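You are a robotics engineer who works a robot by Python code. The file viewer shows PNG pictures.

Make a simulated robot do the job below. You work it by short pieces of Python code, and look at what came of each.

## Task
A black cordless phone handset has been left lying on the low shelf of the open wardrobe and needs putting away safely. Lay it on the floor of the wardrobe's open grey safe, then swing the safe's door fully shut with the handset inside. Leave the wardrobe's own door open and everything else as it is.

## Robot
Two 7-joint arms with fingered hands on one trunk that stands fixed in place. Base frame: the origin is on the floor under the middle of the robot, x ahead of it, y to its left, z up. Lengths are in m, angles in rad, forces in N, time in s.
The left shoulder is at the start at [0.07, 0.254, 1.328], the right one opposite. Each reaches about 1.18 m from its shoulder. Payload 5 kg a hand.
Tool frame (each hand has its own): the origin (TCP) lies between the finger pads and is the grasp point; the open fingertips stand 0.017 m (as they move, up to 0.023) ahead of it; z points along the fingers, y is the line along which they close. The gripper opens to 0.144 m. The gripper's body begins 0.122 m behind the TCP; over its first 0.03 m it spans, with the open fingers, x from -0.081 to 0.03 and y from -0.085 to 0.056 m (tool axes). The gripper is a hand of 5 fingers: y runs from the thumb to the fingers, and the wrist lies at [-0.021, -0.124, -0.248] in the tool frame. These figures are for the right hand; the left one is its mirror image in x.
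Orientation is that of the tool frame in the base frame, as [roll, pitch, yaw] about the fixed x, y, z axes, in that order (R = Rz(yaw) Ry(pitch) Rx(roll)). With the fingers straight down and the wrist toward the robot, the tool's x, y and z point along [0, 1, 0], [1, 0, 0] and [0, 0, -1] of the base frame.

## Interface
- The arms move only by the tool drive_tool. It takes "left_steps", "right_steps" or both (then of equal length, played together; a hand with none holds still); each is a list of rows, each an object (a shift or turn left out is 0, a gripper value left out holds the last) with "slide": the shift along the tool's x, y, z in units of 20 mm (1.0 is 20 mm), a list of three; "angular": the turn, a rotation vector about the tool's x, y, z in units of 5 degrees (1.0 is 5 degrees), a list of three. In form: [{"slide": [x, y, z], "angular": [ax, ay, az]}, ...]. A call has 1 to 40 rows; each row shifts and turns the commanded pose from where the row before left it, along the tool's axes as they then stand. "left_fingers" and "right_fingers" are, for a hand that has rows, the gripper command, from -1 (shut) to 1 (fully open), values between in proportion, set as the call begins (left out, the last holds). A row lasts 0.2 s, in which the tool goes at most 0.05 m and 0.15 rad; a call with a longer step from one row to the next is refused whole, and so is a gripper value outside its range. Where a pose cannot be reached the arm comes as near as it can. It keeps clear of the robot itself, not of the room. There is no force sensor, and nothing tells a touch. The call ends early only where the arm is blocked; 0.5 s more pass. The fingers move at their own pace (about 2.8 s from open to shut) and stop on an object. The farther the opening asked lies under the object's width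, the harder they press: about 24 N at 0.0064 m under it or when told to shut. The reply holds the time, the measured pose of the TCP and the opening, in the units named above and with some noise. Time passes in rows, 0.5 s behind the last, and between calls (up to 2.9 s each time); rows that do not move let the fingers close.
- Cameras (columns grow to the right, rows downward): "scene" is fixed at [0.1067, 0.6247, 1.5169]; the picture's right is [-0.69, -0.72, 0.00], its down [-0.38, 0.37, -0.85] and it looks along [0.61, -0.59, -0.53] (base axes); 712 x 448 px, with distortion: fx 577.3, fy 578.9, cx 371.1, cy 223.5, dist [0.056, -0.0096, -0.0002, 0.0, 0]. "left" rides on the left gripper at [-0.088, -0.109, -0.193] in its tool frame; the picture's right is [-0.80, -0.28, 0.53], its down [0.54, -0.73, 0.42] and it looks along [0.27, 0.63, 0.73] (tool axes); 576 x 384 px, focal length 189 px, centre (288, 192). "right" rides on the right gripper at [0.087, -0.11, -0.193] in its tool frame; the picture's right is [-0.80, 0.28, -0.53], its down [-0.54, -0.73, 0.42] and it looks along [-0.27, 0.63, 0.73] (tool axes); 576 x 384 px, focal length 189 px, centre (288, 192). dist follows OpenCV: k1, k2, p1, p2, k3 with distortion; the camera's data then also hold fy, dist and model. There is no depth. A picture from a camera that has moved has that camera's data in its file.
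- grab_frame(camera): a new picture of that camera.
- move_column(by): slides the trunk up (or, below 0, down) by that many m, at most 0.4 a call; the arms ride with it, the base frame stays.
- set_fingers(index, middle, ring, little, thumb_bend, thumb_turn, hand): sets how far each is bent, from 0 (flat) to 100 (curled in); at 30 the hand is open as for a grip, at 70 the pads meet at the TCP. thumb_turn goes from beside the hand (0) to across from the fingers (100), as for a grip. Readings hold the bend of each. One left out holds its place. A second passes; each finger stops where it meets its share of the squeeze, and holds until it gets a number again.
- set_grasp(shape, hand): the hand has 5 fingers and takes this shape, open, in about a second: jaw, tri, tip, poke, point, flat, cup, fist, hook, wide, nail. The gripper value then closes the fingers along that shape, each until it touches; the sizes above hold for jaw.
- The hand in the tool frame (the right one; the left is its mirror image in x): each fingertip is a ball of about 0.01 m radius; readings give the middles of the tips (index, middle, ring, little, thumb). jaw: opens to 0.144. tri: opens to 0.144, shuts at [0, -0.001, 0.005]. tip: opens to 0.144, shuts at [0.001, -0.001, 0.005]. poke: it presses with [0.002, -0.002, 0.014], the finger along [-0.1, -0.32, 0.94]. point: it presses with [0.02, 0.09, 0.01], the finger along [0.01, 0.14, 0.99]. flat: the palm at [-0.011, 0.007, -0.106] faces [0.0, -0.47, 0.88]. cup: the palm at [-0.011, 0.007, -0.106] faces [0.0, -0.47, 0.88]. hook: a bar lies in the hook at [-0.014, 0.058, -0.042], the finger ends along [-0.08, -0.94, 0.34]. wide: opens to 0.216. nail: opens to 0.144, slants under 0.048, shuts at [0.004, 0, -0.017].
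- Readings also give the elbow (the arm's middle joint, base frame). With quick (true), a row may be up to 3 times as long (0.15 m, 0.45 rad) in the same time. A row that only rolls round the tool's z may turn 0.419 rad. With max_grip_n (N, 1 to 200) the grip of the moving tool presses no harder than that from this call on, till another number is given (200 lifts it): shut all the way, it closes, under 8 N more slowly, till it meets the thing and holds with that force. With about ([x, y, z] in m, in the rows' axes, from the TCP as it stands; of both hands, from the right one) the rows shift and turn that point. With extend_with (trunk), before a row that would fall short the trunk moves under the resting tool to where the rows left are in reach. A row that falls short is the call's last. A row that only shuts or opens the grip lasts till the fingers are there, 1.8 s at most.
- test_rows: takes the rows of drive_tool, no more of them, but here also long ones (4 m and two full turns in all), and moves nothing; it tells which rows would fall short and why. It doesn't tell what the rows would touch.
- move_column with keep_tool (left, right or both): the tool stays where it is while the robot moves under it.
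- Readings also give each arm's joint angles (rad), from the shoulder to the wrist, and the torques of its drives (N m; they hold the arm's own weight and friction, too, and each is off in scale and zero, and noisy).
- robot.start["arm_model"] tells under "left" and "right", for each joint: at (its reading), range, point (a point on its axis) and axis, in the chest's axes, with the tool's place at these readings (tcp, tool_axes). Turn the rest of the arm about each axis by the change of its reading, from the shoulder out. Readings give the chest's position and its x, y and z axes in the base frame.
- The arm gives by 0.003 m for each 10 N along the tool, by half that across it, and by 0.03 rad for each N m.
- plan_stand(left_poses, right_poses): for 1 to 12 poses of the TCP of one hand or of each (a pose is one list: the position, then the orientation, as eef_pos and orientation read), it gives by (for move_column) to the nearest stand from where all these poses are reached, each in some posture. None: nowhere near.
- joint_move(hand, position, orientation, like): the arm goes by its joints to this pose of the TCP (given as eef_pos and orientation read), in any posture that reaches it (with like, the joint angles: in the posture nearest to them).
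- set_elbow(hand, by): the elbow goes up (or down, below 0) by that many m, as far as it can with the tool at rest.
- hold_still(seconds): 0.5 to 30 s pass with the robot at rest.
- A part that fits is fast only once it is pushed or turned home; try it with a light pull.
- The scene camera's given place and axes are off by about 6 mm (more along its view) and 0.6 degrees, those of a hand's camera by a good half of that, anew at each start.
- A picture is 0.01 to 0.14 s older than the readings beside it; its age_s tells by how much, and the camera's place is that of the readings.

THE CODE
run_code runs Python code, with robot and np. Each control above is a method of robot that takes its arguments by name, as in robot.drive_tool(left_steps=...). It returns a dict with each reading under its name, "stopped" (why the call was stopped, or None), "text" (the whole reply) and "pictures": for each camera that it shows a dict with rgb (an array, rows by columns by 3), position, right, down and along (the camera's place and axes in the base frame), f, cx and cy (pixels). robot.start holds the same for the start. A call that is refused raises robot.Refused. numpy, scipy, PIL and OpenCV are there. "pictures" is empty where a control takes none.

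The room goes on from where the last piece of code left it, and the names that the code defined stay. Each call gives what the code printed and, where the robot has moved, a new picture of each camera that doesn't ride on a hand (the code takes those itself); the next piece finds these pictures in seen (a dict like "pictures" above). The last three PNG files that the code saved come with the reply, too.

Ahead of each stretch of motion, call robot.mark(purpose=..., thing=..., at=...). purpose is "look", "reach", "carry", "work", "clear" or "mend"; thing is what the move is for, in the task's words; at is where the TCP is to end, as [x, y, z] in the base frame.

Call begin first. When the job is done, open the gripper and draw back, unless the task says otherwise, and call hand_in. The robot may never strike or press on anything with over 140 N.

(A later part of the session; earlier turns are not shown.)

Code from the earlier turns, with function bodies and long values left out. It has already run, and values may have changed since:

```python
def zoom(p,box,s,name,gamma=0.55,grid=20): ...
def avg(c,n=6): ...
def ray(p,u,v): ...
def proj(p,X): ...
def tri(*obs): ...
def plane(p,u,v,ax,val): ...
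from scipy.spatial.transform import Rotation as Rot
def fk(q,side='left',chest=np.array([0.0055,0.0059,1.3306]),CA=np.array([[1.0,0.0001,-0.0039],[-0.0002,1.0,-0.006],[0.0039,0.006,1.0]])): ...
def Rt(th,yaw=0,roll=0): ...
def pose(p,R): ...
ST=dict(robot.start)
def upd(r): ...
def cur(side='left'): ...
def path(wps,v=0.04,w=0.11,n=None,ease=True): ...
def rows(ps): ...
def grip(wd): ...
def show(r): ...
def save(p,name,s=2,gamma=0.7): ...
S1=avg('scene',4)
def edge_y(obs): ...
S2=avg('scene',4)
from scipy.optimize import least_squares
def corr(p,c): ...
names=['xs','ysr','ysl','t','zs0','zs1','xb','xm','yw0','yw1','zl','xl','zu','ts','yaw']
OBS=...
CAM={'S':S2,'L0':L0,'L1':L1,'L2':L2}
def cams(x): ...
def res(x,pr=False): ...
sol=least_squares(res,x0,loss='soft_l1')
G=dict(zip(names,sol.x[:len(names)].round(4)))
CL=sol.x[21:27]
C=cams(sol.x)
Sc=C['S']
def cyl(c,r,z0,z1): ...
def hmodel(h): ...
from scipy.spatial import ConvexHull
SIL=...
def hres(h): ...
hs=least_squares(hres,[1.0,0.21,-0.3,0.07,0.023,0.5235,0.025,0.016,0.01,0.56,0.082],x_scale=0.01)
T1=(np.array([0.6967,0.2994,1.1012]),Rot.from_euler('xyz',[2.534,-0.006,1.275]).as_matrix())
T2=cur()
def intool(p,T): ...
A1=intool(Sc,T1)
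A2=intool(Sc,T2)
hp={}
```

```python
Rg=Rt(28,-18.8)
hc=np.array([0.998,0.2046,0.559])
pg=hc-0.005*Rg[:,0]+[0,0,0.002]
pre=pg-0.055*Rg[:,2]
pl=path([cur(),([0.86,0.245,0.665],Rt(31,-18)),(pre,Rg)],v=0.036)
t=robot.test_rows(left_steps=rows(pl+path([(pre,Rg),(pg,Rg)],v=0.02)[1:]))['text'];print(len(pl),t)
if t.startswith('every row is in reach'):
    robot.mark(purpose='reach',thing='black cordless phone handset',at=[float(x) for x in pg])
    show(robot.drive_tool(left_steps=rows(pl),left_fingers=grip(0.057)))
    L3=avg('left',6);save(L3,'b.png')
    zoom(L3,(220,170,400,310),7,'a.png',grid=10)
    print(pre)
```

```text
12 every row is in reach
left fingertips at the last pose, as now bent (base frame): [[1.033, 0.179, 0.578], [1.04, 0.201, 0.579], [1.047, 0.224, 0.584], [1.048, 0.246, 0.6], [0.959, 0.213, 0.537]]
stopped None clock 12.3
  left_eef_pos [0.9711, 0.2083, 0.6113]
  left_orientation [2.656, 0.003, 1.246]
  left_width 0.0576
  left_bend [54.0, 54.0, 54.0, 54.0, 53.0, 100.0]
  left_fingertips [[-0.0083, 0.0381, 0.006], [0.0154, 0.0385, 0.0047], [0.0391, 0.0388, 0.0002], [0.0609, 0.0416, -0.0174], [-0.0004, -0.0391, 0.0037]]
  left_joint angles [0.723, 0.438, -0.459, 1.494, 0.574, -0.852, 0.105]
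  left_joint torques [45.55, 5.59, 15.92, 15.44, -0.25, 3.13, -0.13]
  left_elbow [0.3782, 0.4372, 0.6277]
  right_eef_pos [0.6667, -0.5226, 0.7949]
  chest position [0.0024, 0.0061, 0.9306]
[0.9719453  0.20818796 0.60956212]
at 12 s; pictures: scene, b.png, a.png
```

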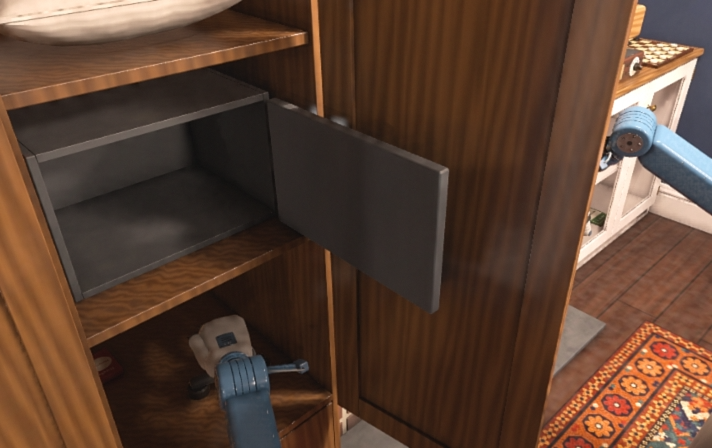

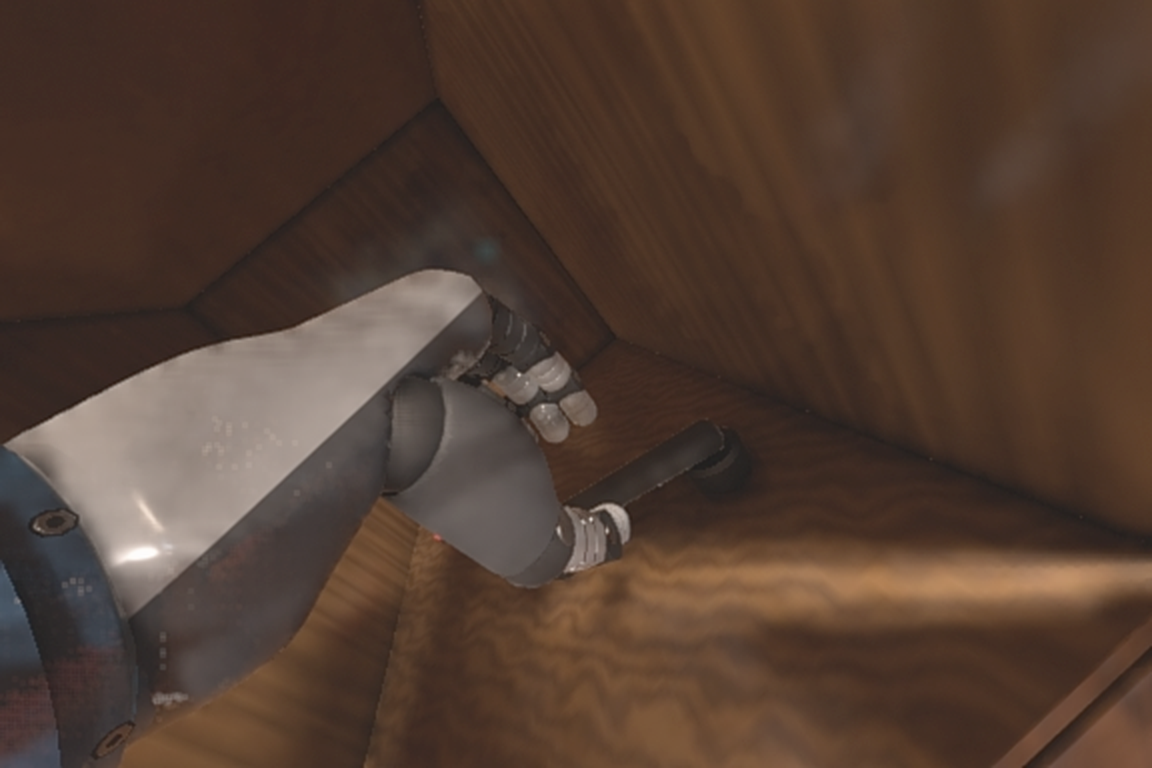

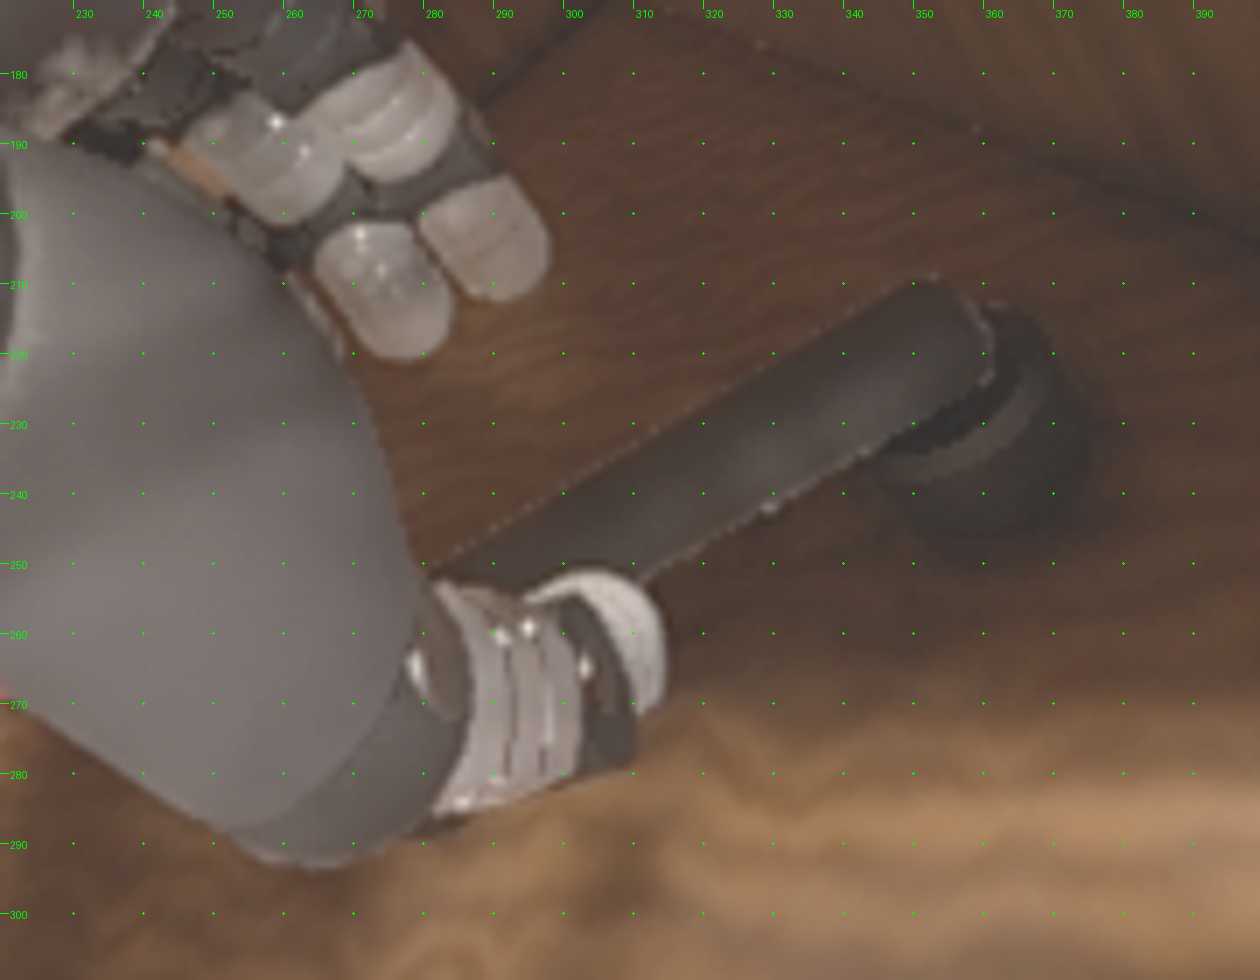

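```python
C['L3']=corr(L3,CL)
SIL['L3']={'b':[(285,248),(313,231),(340,214),(315,250.5),(330,242),(343,234.5)],'r':[(347,243),(353,249),(360,250.5),(368,247.5),(375,237),(373,225),(368,217)]}
print(np.round(hres(hs.x)[-16:],1))
hs2=least_squares(hres,hs.x,x_scale=0.01)
print(dict(zip('cx,cy,yaw,L,r,z0,hc,a,b,zb,Lb'.split(','),hs2.x.round(4))),np.abs(hs2.fun).max(),np.degrees(hs2.x[2]))
print(tri((C['L3'],306,168),(C['L2'],326,176)), tri((C['L3'],219.5,50),(C['L2'],274.5,101.5)))
```

```text
[-0.8 -0.1  1.  -0.9 -1.2 -1.6  0.7  1.2  1.7  0.8 -2.2 -1.6 -1.1  0.6
  0.   0. ]
{'cx': np.float64(0.9977), 'cy': np.float64(0.2054), 'yaw': np.float64(-0.3243), 'L': np.float64(0.0686), 'r': np.float64(0.0225), 'z0': np.float64(0.5261), 'hc': np.float64(0.0234), 'a': np.float64(0.0129), 'b': np.float64(0.0107), 'zb': np.float64(0.5602), 'Lb': np.float64(0.0806)} 1.6050553444177353 -18.582190181043508
(array([1.4266, 0.0542, 0.5022]), [0.0021, 0.0021]) (array([1.3979, 0.0552, 0.9391]), [0.0017, 0.0017])
at 12 s; pictures: none, as the robot has not moved
```

```python
pg=np.array([0.9977,0.2054,0.5605])-0.005*Rg[:,0]
robot.mark(purpose='reach',thing='black cordless phone handset',at=[float(x) for x in pg])
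upd(robot.drive_tool(left_steps=rows(path([cur(),(pg,Rg)],v=0.025,n=4))))
print(ST['left_eef_pos'],ST['stopped'])
if ST['stopped'] is None:
    show(robot.drive_tool(left_steps=[{'slide':[0,0,0]}],left_fingers=-1,max_grip_n=15))
L4=avg('left',6);zoom(L4,(220,150,400,310),7,'a.png',grid=10)
```

```text
[0.9977, 0.2014, 0.5597] None
stopped None clock 15.9
  left_eef_pos [0.9975, 0.2018, 0.5594]
  left_orientation [2.646, -0.002, 1.245]
  left_width 0.0305
  left_bend [61.0, 61.0, 63.0, 64.0, 62.0, 100.0]
  left_fingertips [[-0.0088, 0.0269, 0.0052], [0.0149, 0.026, 0.006], [0.0392, 0.0242, -0.0002], [0.0601, 0.0244, -0.0171], [-0.0011, -0.0223, 0.0028]]
  left_joint angles [0.726, 0.394, -0.483, 1.353, 0.581, -0.728, 0.044]
  left_joint torques [47.49, 4.09, 15.24, 17.23, -0.09, 2.94, 0.04]
  left_elbow [0.3845, 0.4193, 0.623]
  right_eef_pos [0.6666, -0.5227, 0.7949]
  chest position [0.0025, 0.006, 0.9306]
at 16 s; pictures: scene, a.png
```

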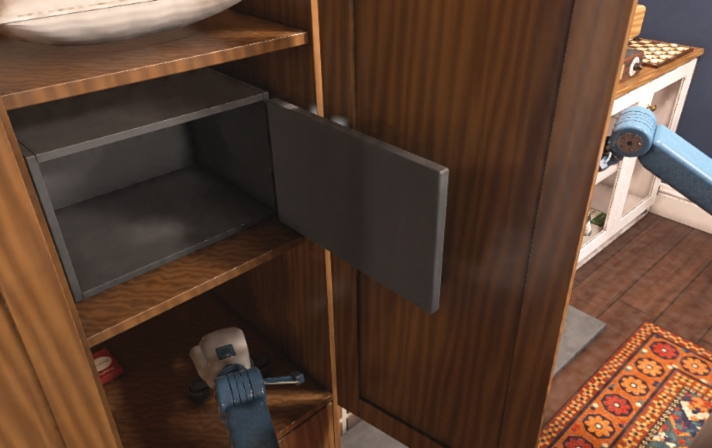

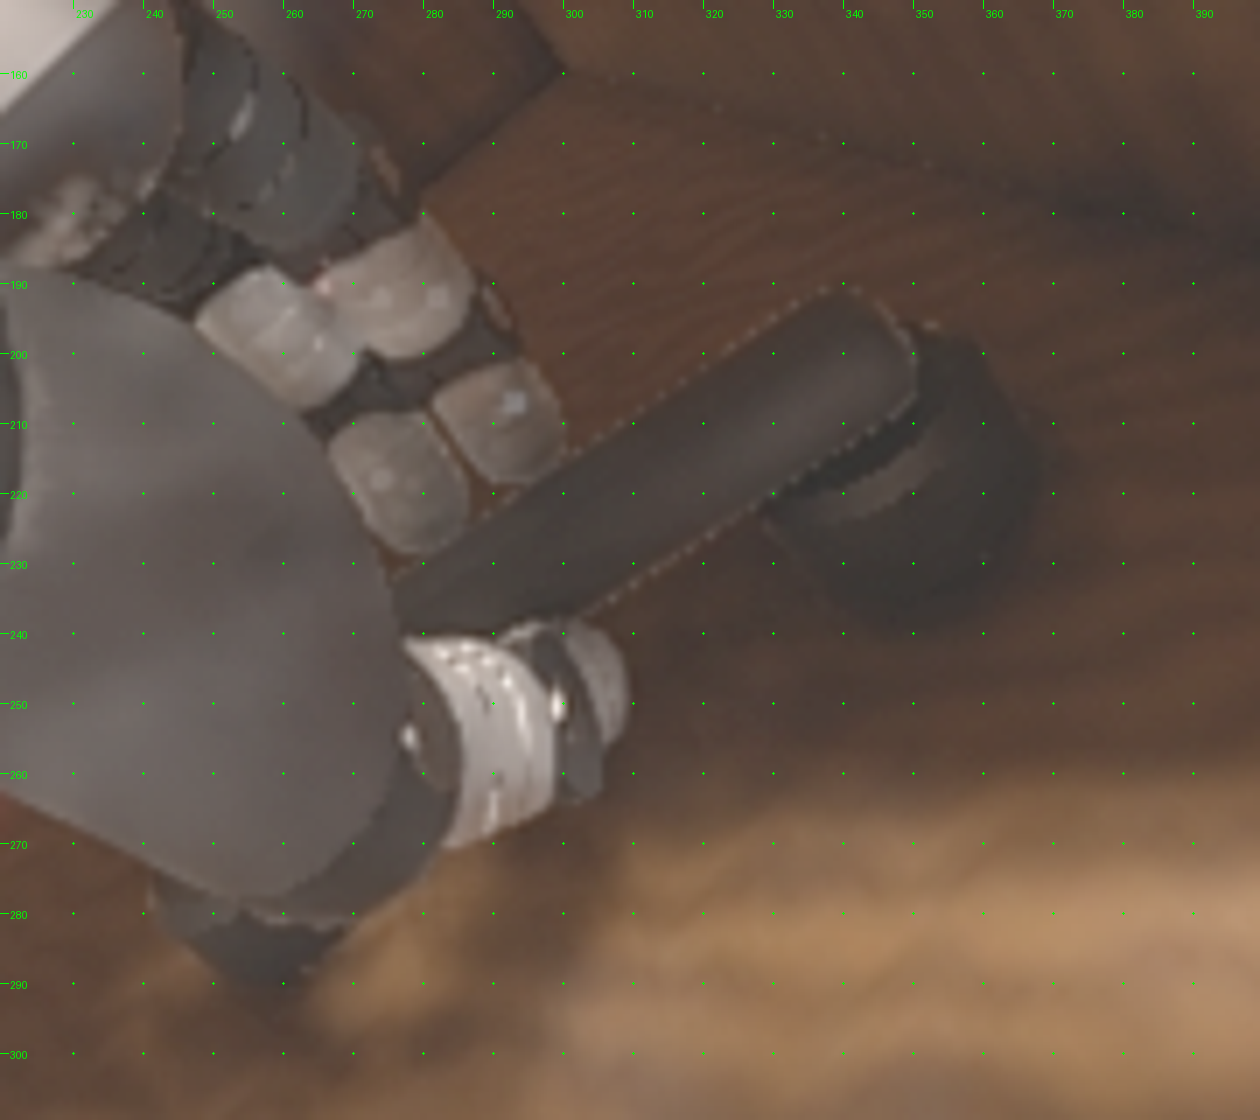

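```python
Tg=cur()
Rp=Rt(28,0)
lift=(np.array([0.975,0.213,0.61]),Rt(28,-17))
way=[lift,([0.86,0.25,0.66],Rt(28,-10)),([0.735,0.275,0.76],Rt(28,-3)),([0.72,0.278,0.92],Rp),([0.745,0.278,1.01],Rp),([0.83,0.278,1.018],Rp)]
p1=path([cur(),(Tg[0]+[-0.003,0.001,0.02],Rg),lift],v=0.018)
p2=path(way,v=0.04)
p3=path([way[-1],([0.99,0.275,1.014],Rp),([1.015,0.275,0.997],Rp)],v=0.04)
print(len(p1),len(p2),len(p3))
t=robot.test_rows(left_steps=rows(p1+p2[1:]+p3[1:]))['text'];print(t)
if t.startswith('every row is in reach'):
    robot.mark(purpose='carry',thing='black cordless phone handset',at=[1.015,0.275,0.997])
    show(robot.drive_tool(left_steps=rows(p1)))
    L5=avg('left',6);zoom(L5,(220,150,400,310),7,'a.png',grid=10)
```

```text
7 19 8
every row is in reach
left fingertips at the last pose, as now bent (base frame): [[1.042, 0.265, 1.006], [1.042, 0.289, 1.005], [1.038, 0.313, 1.009], [1.031, 0.335, 1.025], [0.998, 0.273, 0.985]]
stopped None clock 17.6
  left_eef_pos [0.9753, 0.2136, 0.6109]
  left_orientation [2.658, 0.0, 1.273]
  left_width 0.0293
  left_bend [61.0, 62.0, 63.0, 64.0, 63.0, 100.0]
  left_fingertips [[-0.0081, 0.0262, 0.0048], [0.0157, 0.0245, 0.0048], [0.0387, 0.0228, -0.0005], [0.0607, 0.0244, -0.0169], [-0.0004, -0.0229, 0.0038]]
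  left_joint angles [0.726, 0.431, -0.454, 1.487, 0.543, -0.86, 0.126]
  left_joint torques [48.07, 5.95, 16.01, 16.39, -0.29, 3.22, -0.05]
  left_elbow [0.3803, 0.4349, 0.6278]
  right_eef_pos [0.6667, -0.5228, 0.7948]
  chest position [0.0025, 0.006, 0.9305]
at 18 s; pictures: scene, a.png
```

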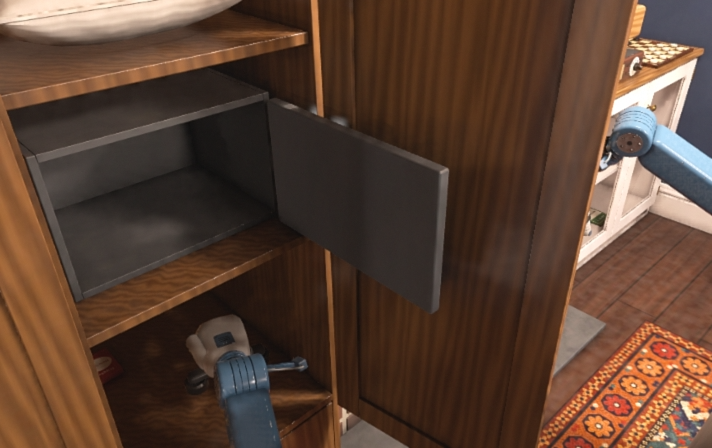

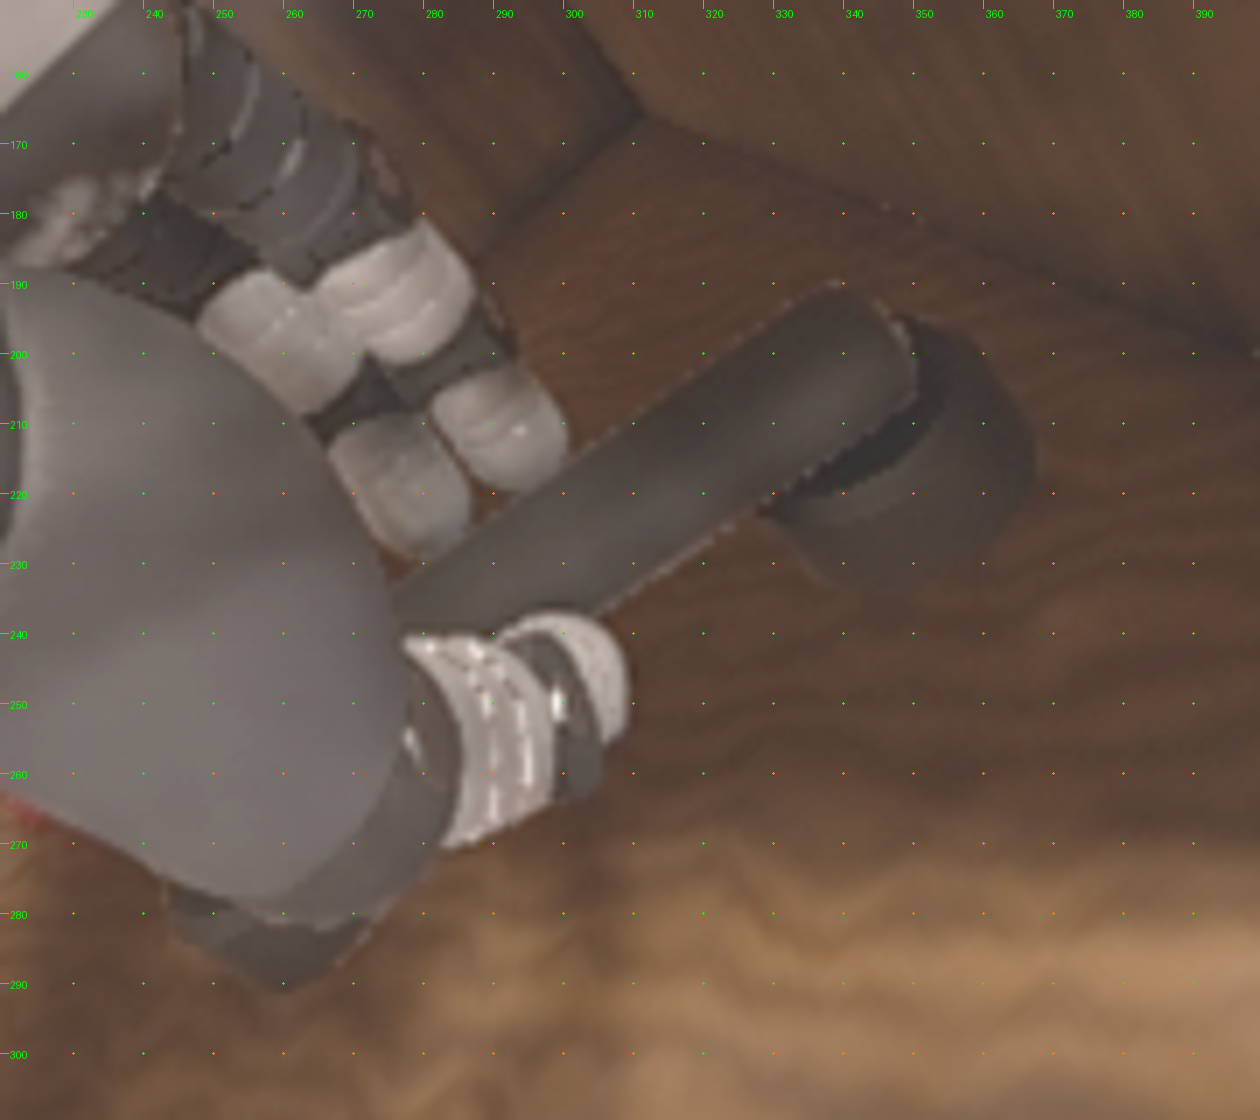

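```python
way[0]=cur()
p2=path(way,v=0.04)
print(np.array([p for p,R in p2]).round(3)[:,[0,2]].tolist())
show(robot.drive_tool(left_steps=rows(p2)))
L6=avg('left',6);S6=avg('scene',4);save(L6,'a.png');zoom(S6,(0,60,360,350),4,'b.png')
```

```text
[[0.975, 0.611], [0.963, 0.615], [0.938, 0.623], [0.903, 0.638], [0.869, 0.655], [0.835, 0.674], [0.797, 0.696], [0.762, 0.721], [0.739, 0.748], [0.731, 0.779], [0.726, 0.817], [0.722, 0.859], [0.72, 0.901], [0.722, 0.942], [0.732, 0.988], [0.748, 1.011], [0.78, 1.016], [0.813, 1.018], [0.83, 1.018]]
stopped None clock 22.0
  left_eef_pos [0.8279, 0.2777, 1.0184]
  left_orientation [2.649, 0.001, 1.565]
  left_width 0.028
  left_bend [62.0, 63.0, 64.0, 65.0, 63.0, 100.0]
  left_fingertips [[-0.0082, 0.0248, 0.0056], [0.016, 0.0238, 0.0055], [0.0387, 0.0228, -0.0005], [0.0606, 0.023, -0.017], [0.0003, -0.0217, 0.0042]]
  left_joint angles [1.206, 0.529, -0.377, 1.887, 0.525, -1.717, 0.475]
  left_joint torques [44.34, 2.91, 14.74, 5.29, -1.74, 2.92, -0.11]
  left_elbow [0.4642, 0.4795, 0.8098]
  right_eef_pos [0.6665, -0.5229, 0.7948]
  chest position [0.005, 0.0057, 0.9277]
at 22 s; pictures: scene, a.png, b.png
```

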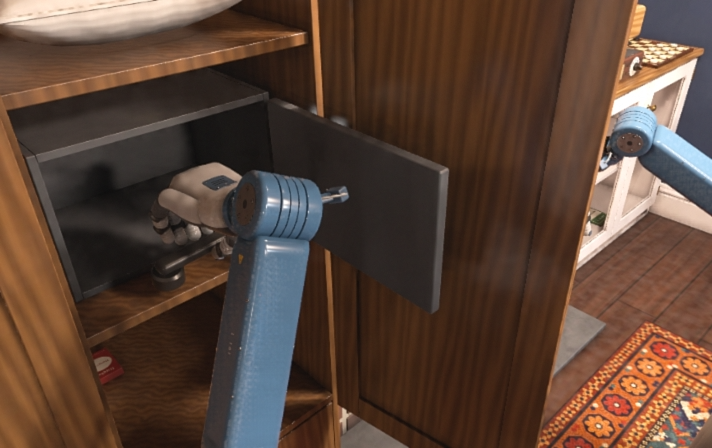

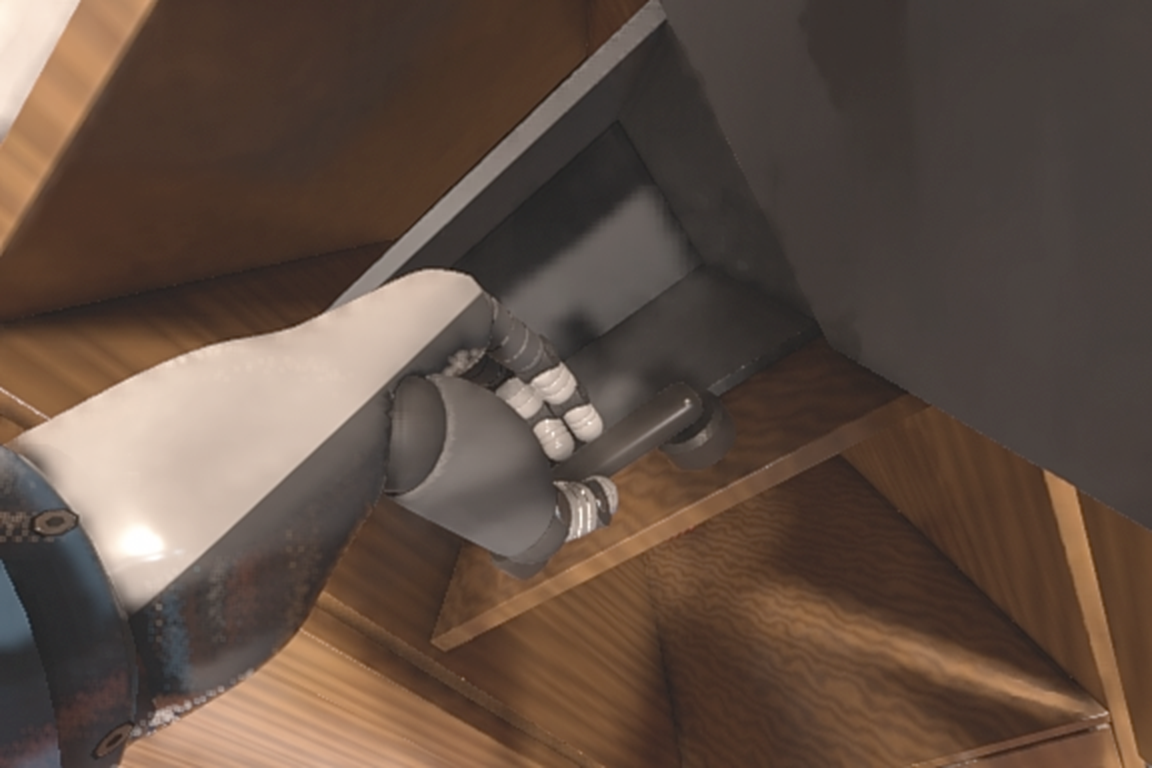

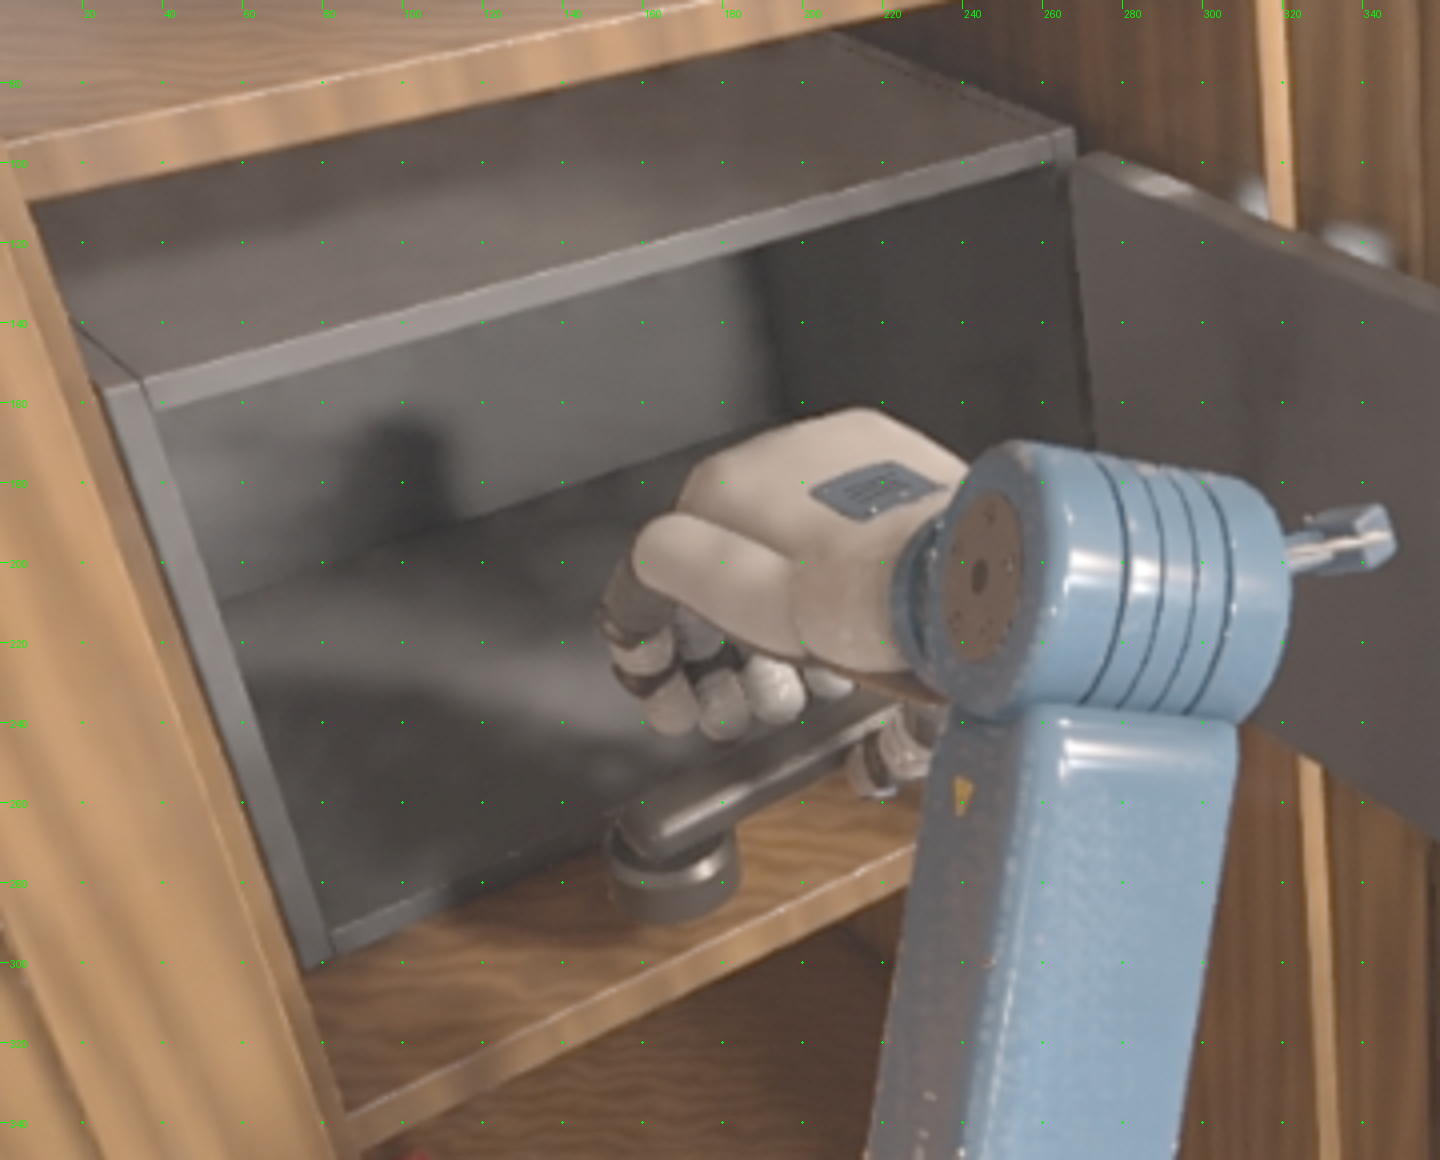

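```python
zoom(L6,(235,170,385,300),8,'a.png',grid=10)
zoom(L6,(270,0,480,215),5,'b.png',grid=10)
zoom(S6,(140,220,240,300),12,'c.png',grid=10)
```

```text
at 22 s; pictures: a.png, b.png, c.png
```

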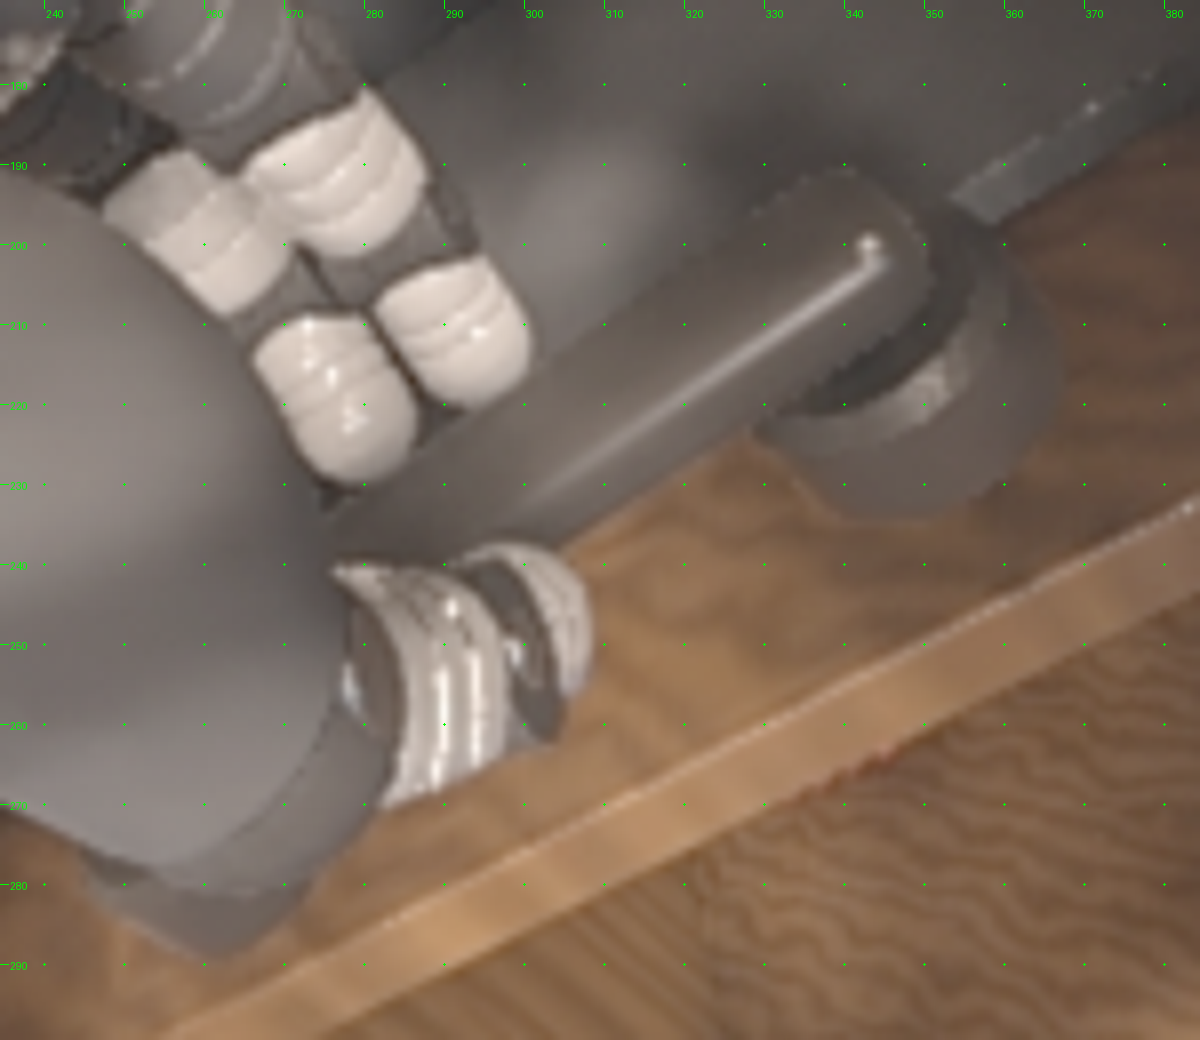

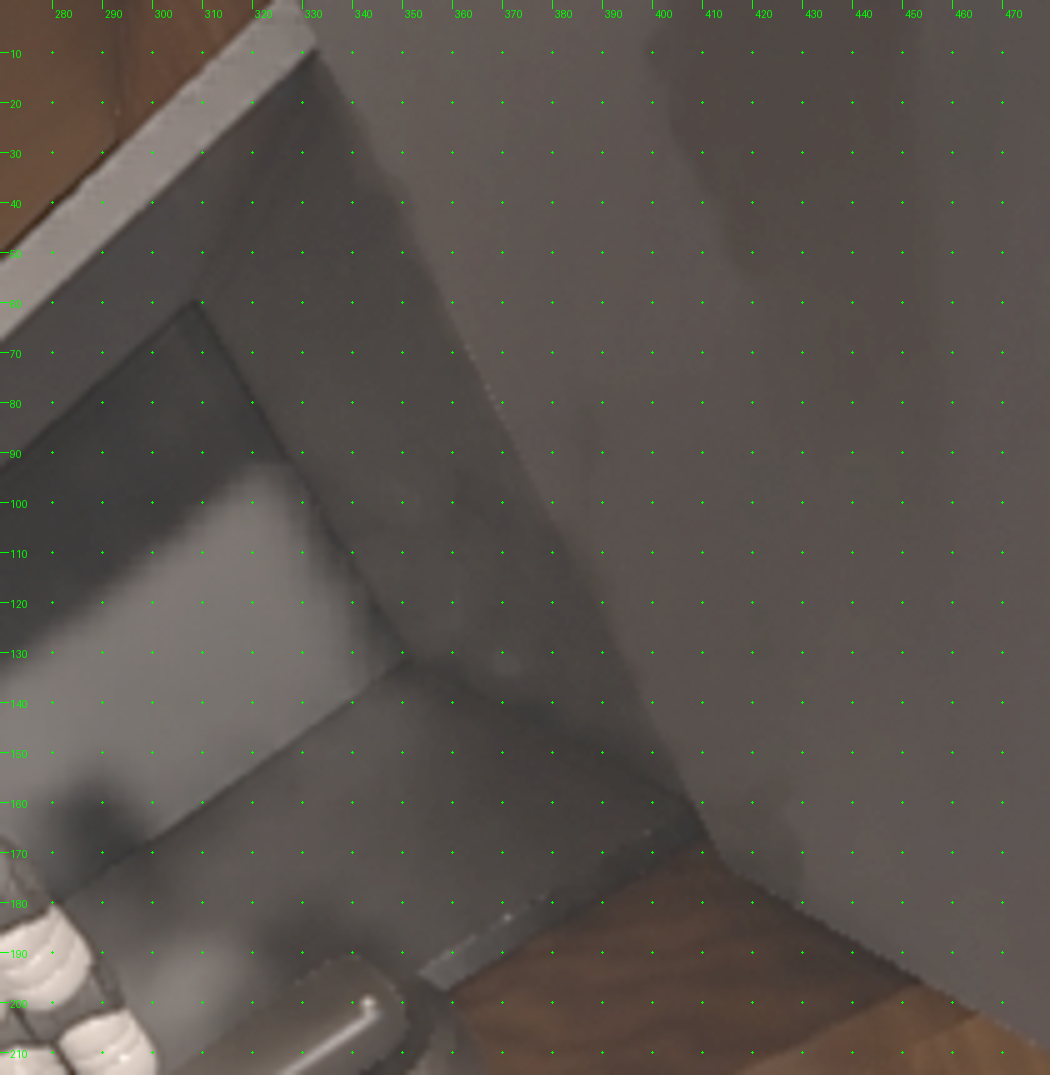

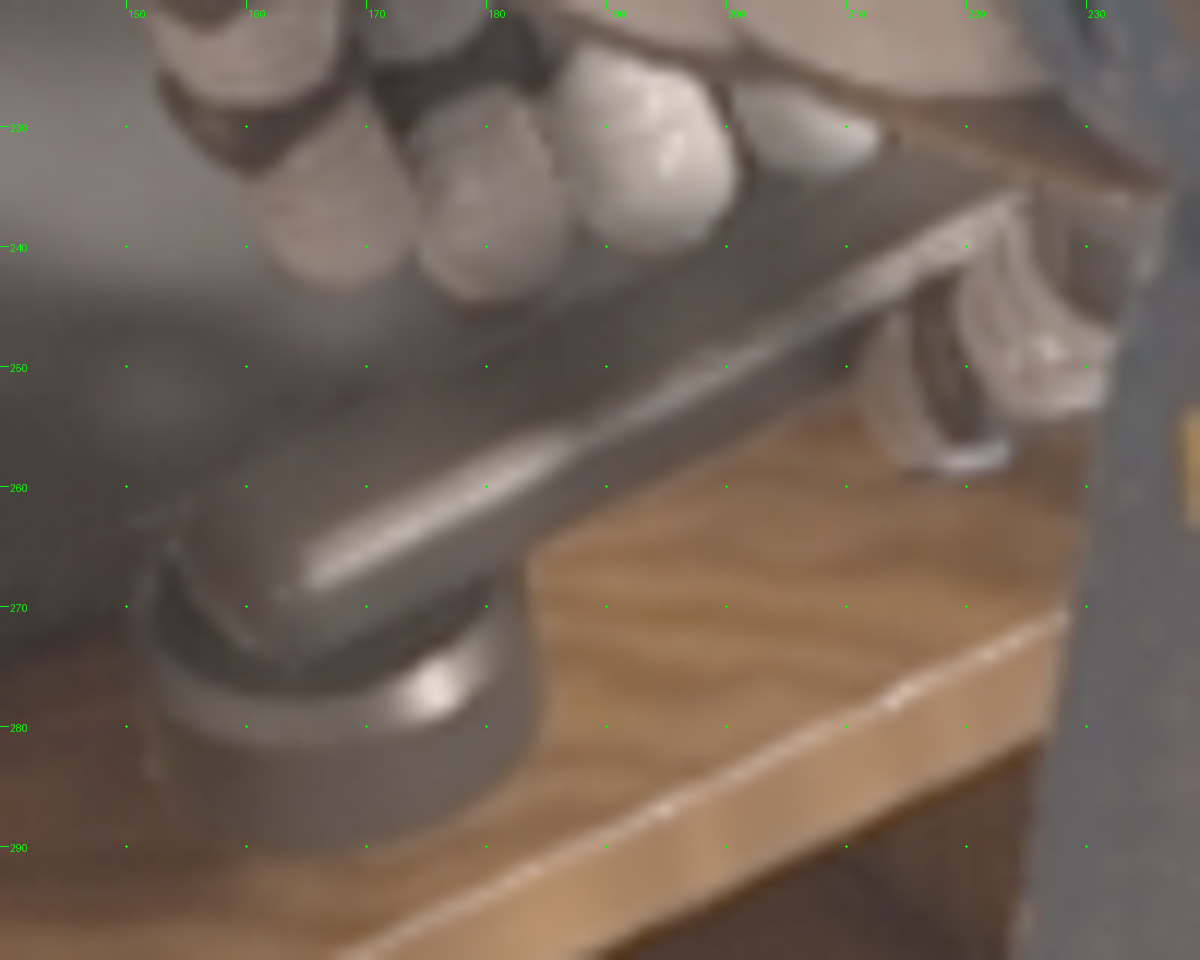

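```python
CAM['L6']=L6
OBS['L6']=[('xb,ysr+t,zs1-t',308.5,59.5),('xb,ysr+t,zs0+t',352,131),('xm,yw1,zs0',215.5,320.5),('xl,yw0,zl',554,355)]
sol=least_squares(res,np.r_[sol.x,np.zeros(6)],loss='soft_l1')
G=dict(zip(names,[float(x) for x in sol.x[:len(names)].round(4)]));print(G);print(np.round(res(sol.x)[70:78]*0.7,1))
CS=sol.x[15:21];CL=sol.x[21:27];C.update(cams(sol.x));Sc=C['S']
print('floor edge',edge_y([(C['L6'],354,194),(C['L6'],371,183),(C['L2'],1e3,1e3)][:2]+[(Sc,128,273),(Sc,193,246),(C['L1'],338,214),(C['L0'],400,145)]))
print('floor edge on xs',plane(C['L6'],354,194,0,G['xs']),plane(C['L6'],371,183,0,G['xs']),'ceil',plane(C['L6'],333,9,0,G['xs']),plane(C['L6'],270,67,0,G['xs']),plane(C['L6'],200,132,0,G['xs']))
h=hs2.x.copy();h[:3]=0;M0=hmodel(h);M0={k:v-[0,0,h[9]] for k,v in M0.items()}
def hfit(sil,x0):
    def f(x):
        R=Rot.from_euler('xyz',x[3:6]).as_matrix();r=[]
        for cam,d in sil:
            for part,uvs in d.items():
                H=ConvexHull(proj(cam,M0[part]@R.T+x[:3])).equations
                r+=[np.max(H[:,:2]@np.array(uv)+H[:,2]) for uv in uvs]
        return r
    s=least_squares(f,x0,x_scale=[.01]*3+[.1]*3);R=Rot.from_euler('xyz',s.x[3:6]).as_matrix()
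    print('pos',s.x[:3].round(4),'deg',np.degrees(s.x[3:]).round(1),'res',np.abs(s.fun).max().round(2),'lowest',[(M0[k]@R.T+s.x[:3])[:,2].min().round(4) for k in 'lr'])
    return s.x
hx=hfit([(C['L6'],{'b':[(302,214.5),(329,196),(306,238),(326,224)],'r':[(333,229),(338,233),(347,234.7),(356,232.5),(364,225),(367,216),(363,205)],'l':[(246,281),(254,286.5),(262,289),(268,286),(272,281)]}),
(Sc,{'b':[(162,255.5),(180,247.5),(186,264.7),(205,254.5)],'l':[(151,272),(153,286),(159,290),(167,291),(177,288),(184,281),(184,272)]})],[0.83,0.283,1.018,0,0,0])
print(cur()[0])
```

```text
{'xs': 0.9164, 'ysr': 0.0859, 'ysl': 0.4638, 't': 0.0116, 'zs0': 0.9508, 'zs1': 1.1913, 'xb': 1.2077, 'xm': 0.8249, 'yw0': 0.0655, 'yw1': 0.4857, 'zl': 0.5225, 'xl': 0.8135, 'zu': 1.3007, 'ts': 0.0157, 'yaw': -0.0033}
[ 0.2 -0.8 -0.8 -0.1  0.1  0.1 -0.1  1. ]
floor edge (array([0.9124, 0.9643]), array([ 0.0006, -0.0002, -0.0009,  0.0004,  0.0001,  0.0001]))
floor edge on xs [0.9164 0.1925 0.9611] [0.9164 0.1613 0.962 ] ceil [0.9164 0.0999 1.1796] [0.9164 0.1903 1.1801] [0.9164 0.3185 1.1803]
pos [0.8289 0.2848 1.0143] deg [ -0.6 -11.6   3.6] res 1.68 lowest [np.float64(0.9756), np.float64(0.9771)]
[0.8279 0.2777 1.0184]
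at 22 s; pictures: none, as the robot has not moved
```

```python
Rq=Rt(24,-1)
pp=np.array([1.015,0.273,1.0025])
p3=path([cur(),([0.985,0.274,1.017],Rt(28,0)),([1.012,0.273,1.011],Rt(25,-1))],v=0.035)
p3+=path([p3[-1],(pp,Rq)],n=2,ease=False)[1:]
# check clearances of handset bottom and hand back along the path
T6=cur();Rh=Rot.from_euler('xyz',hx[3:]).as_matrix()
HP=(np.vstack([M0[k] for k in 'lr'])@Rh.T+hx[:3]-T6[0])@T6[1]
back=np.array(list(hp.values()))
for p,R in p3: print(p.round(3),'bottom',(HP@R.T+p)[:,2].min().round(4),'top',(back@R.T+p)[:,2].max().round(4))
robot.mark(purpose='carry',thing='black cordless phone handset',at=[float(x) for x in pp])
show(robot.drive_tool(left_steps=rows(p3)))
L7=avg('left',6);S7=avg('scene',4);zoom(L7,(235,170,385,300),8,'a.png',grid=10);zoom(S7,(0,60,360,350),4,'b.png')
```

```text
[0.828 0.278 1.018] bottom 0.9756 top 1.1646
[0.838 0.278 1.018] bottom 0.9756 top 1.1646
[0.86  0.277 1.018] bottom 0.9756 top 1.1645
[0.89  0.277 1.018] bottom 0.9755 top 1.1644
[0.921 0.276 1.018] bottom 0.9753 top 1.1643
[0.951 0.275 1.018] bottom 0.975 top 1.164
[0.981 0.274 1.017] bottom 0.9745 top 1.1636
[1.002 0.273 1.014] bottom 0.9717 top 1.1634
[1.012 0.273 1.011] bottom 0.9694 top 1.1632
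[1.014 0.273 1.007] bottom 0.9654 top 1.1598
[1.015 0.273 1.002] bottom 0.9613 top 1.1565
stopped None clock 24.5
  left_eef_pos [1.0157, 0.2745, 1.0046]
  left_orientation [2.722, 0.001, 1.555]
  left_width 0.028
  left_bend [61.0, 62.0, 64.0, 65.0, 63.0, 100.0]
  left_fingertips [[-0.0082, 0.0263, 0.0062], [0.016, 0.0238, 0.0055], [0.0387, 0.0228, -0.0005], [0.0606, 0.023, -0.017], [0.0006, -0.0212, 0.0031]]
  left_joint angles [1.382, 0.354, -0.468, 1.251, 0.466, -1.407, 0.286]
  left_joint torques [49.18, -0.13, 11.03, 9.76, -0.5, 1.88, -0.05]
  left_elbow [0.513, 0.3992, 0.8759]
  right_eef_pos [0.6664, -0.5228, 0.7949]
  chest position [0.0049, 0.0055, 0.9278]
at 24 s; pictures: scene, a.png, b.png
```

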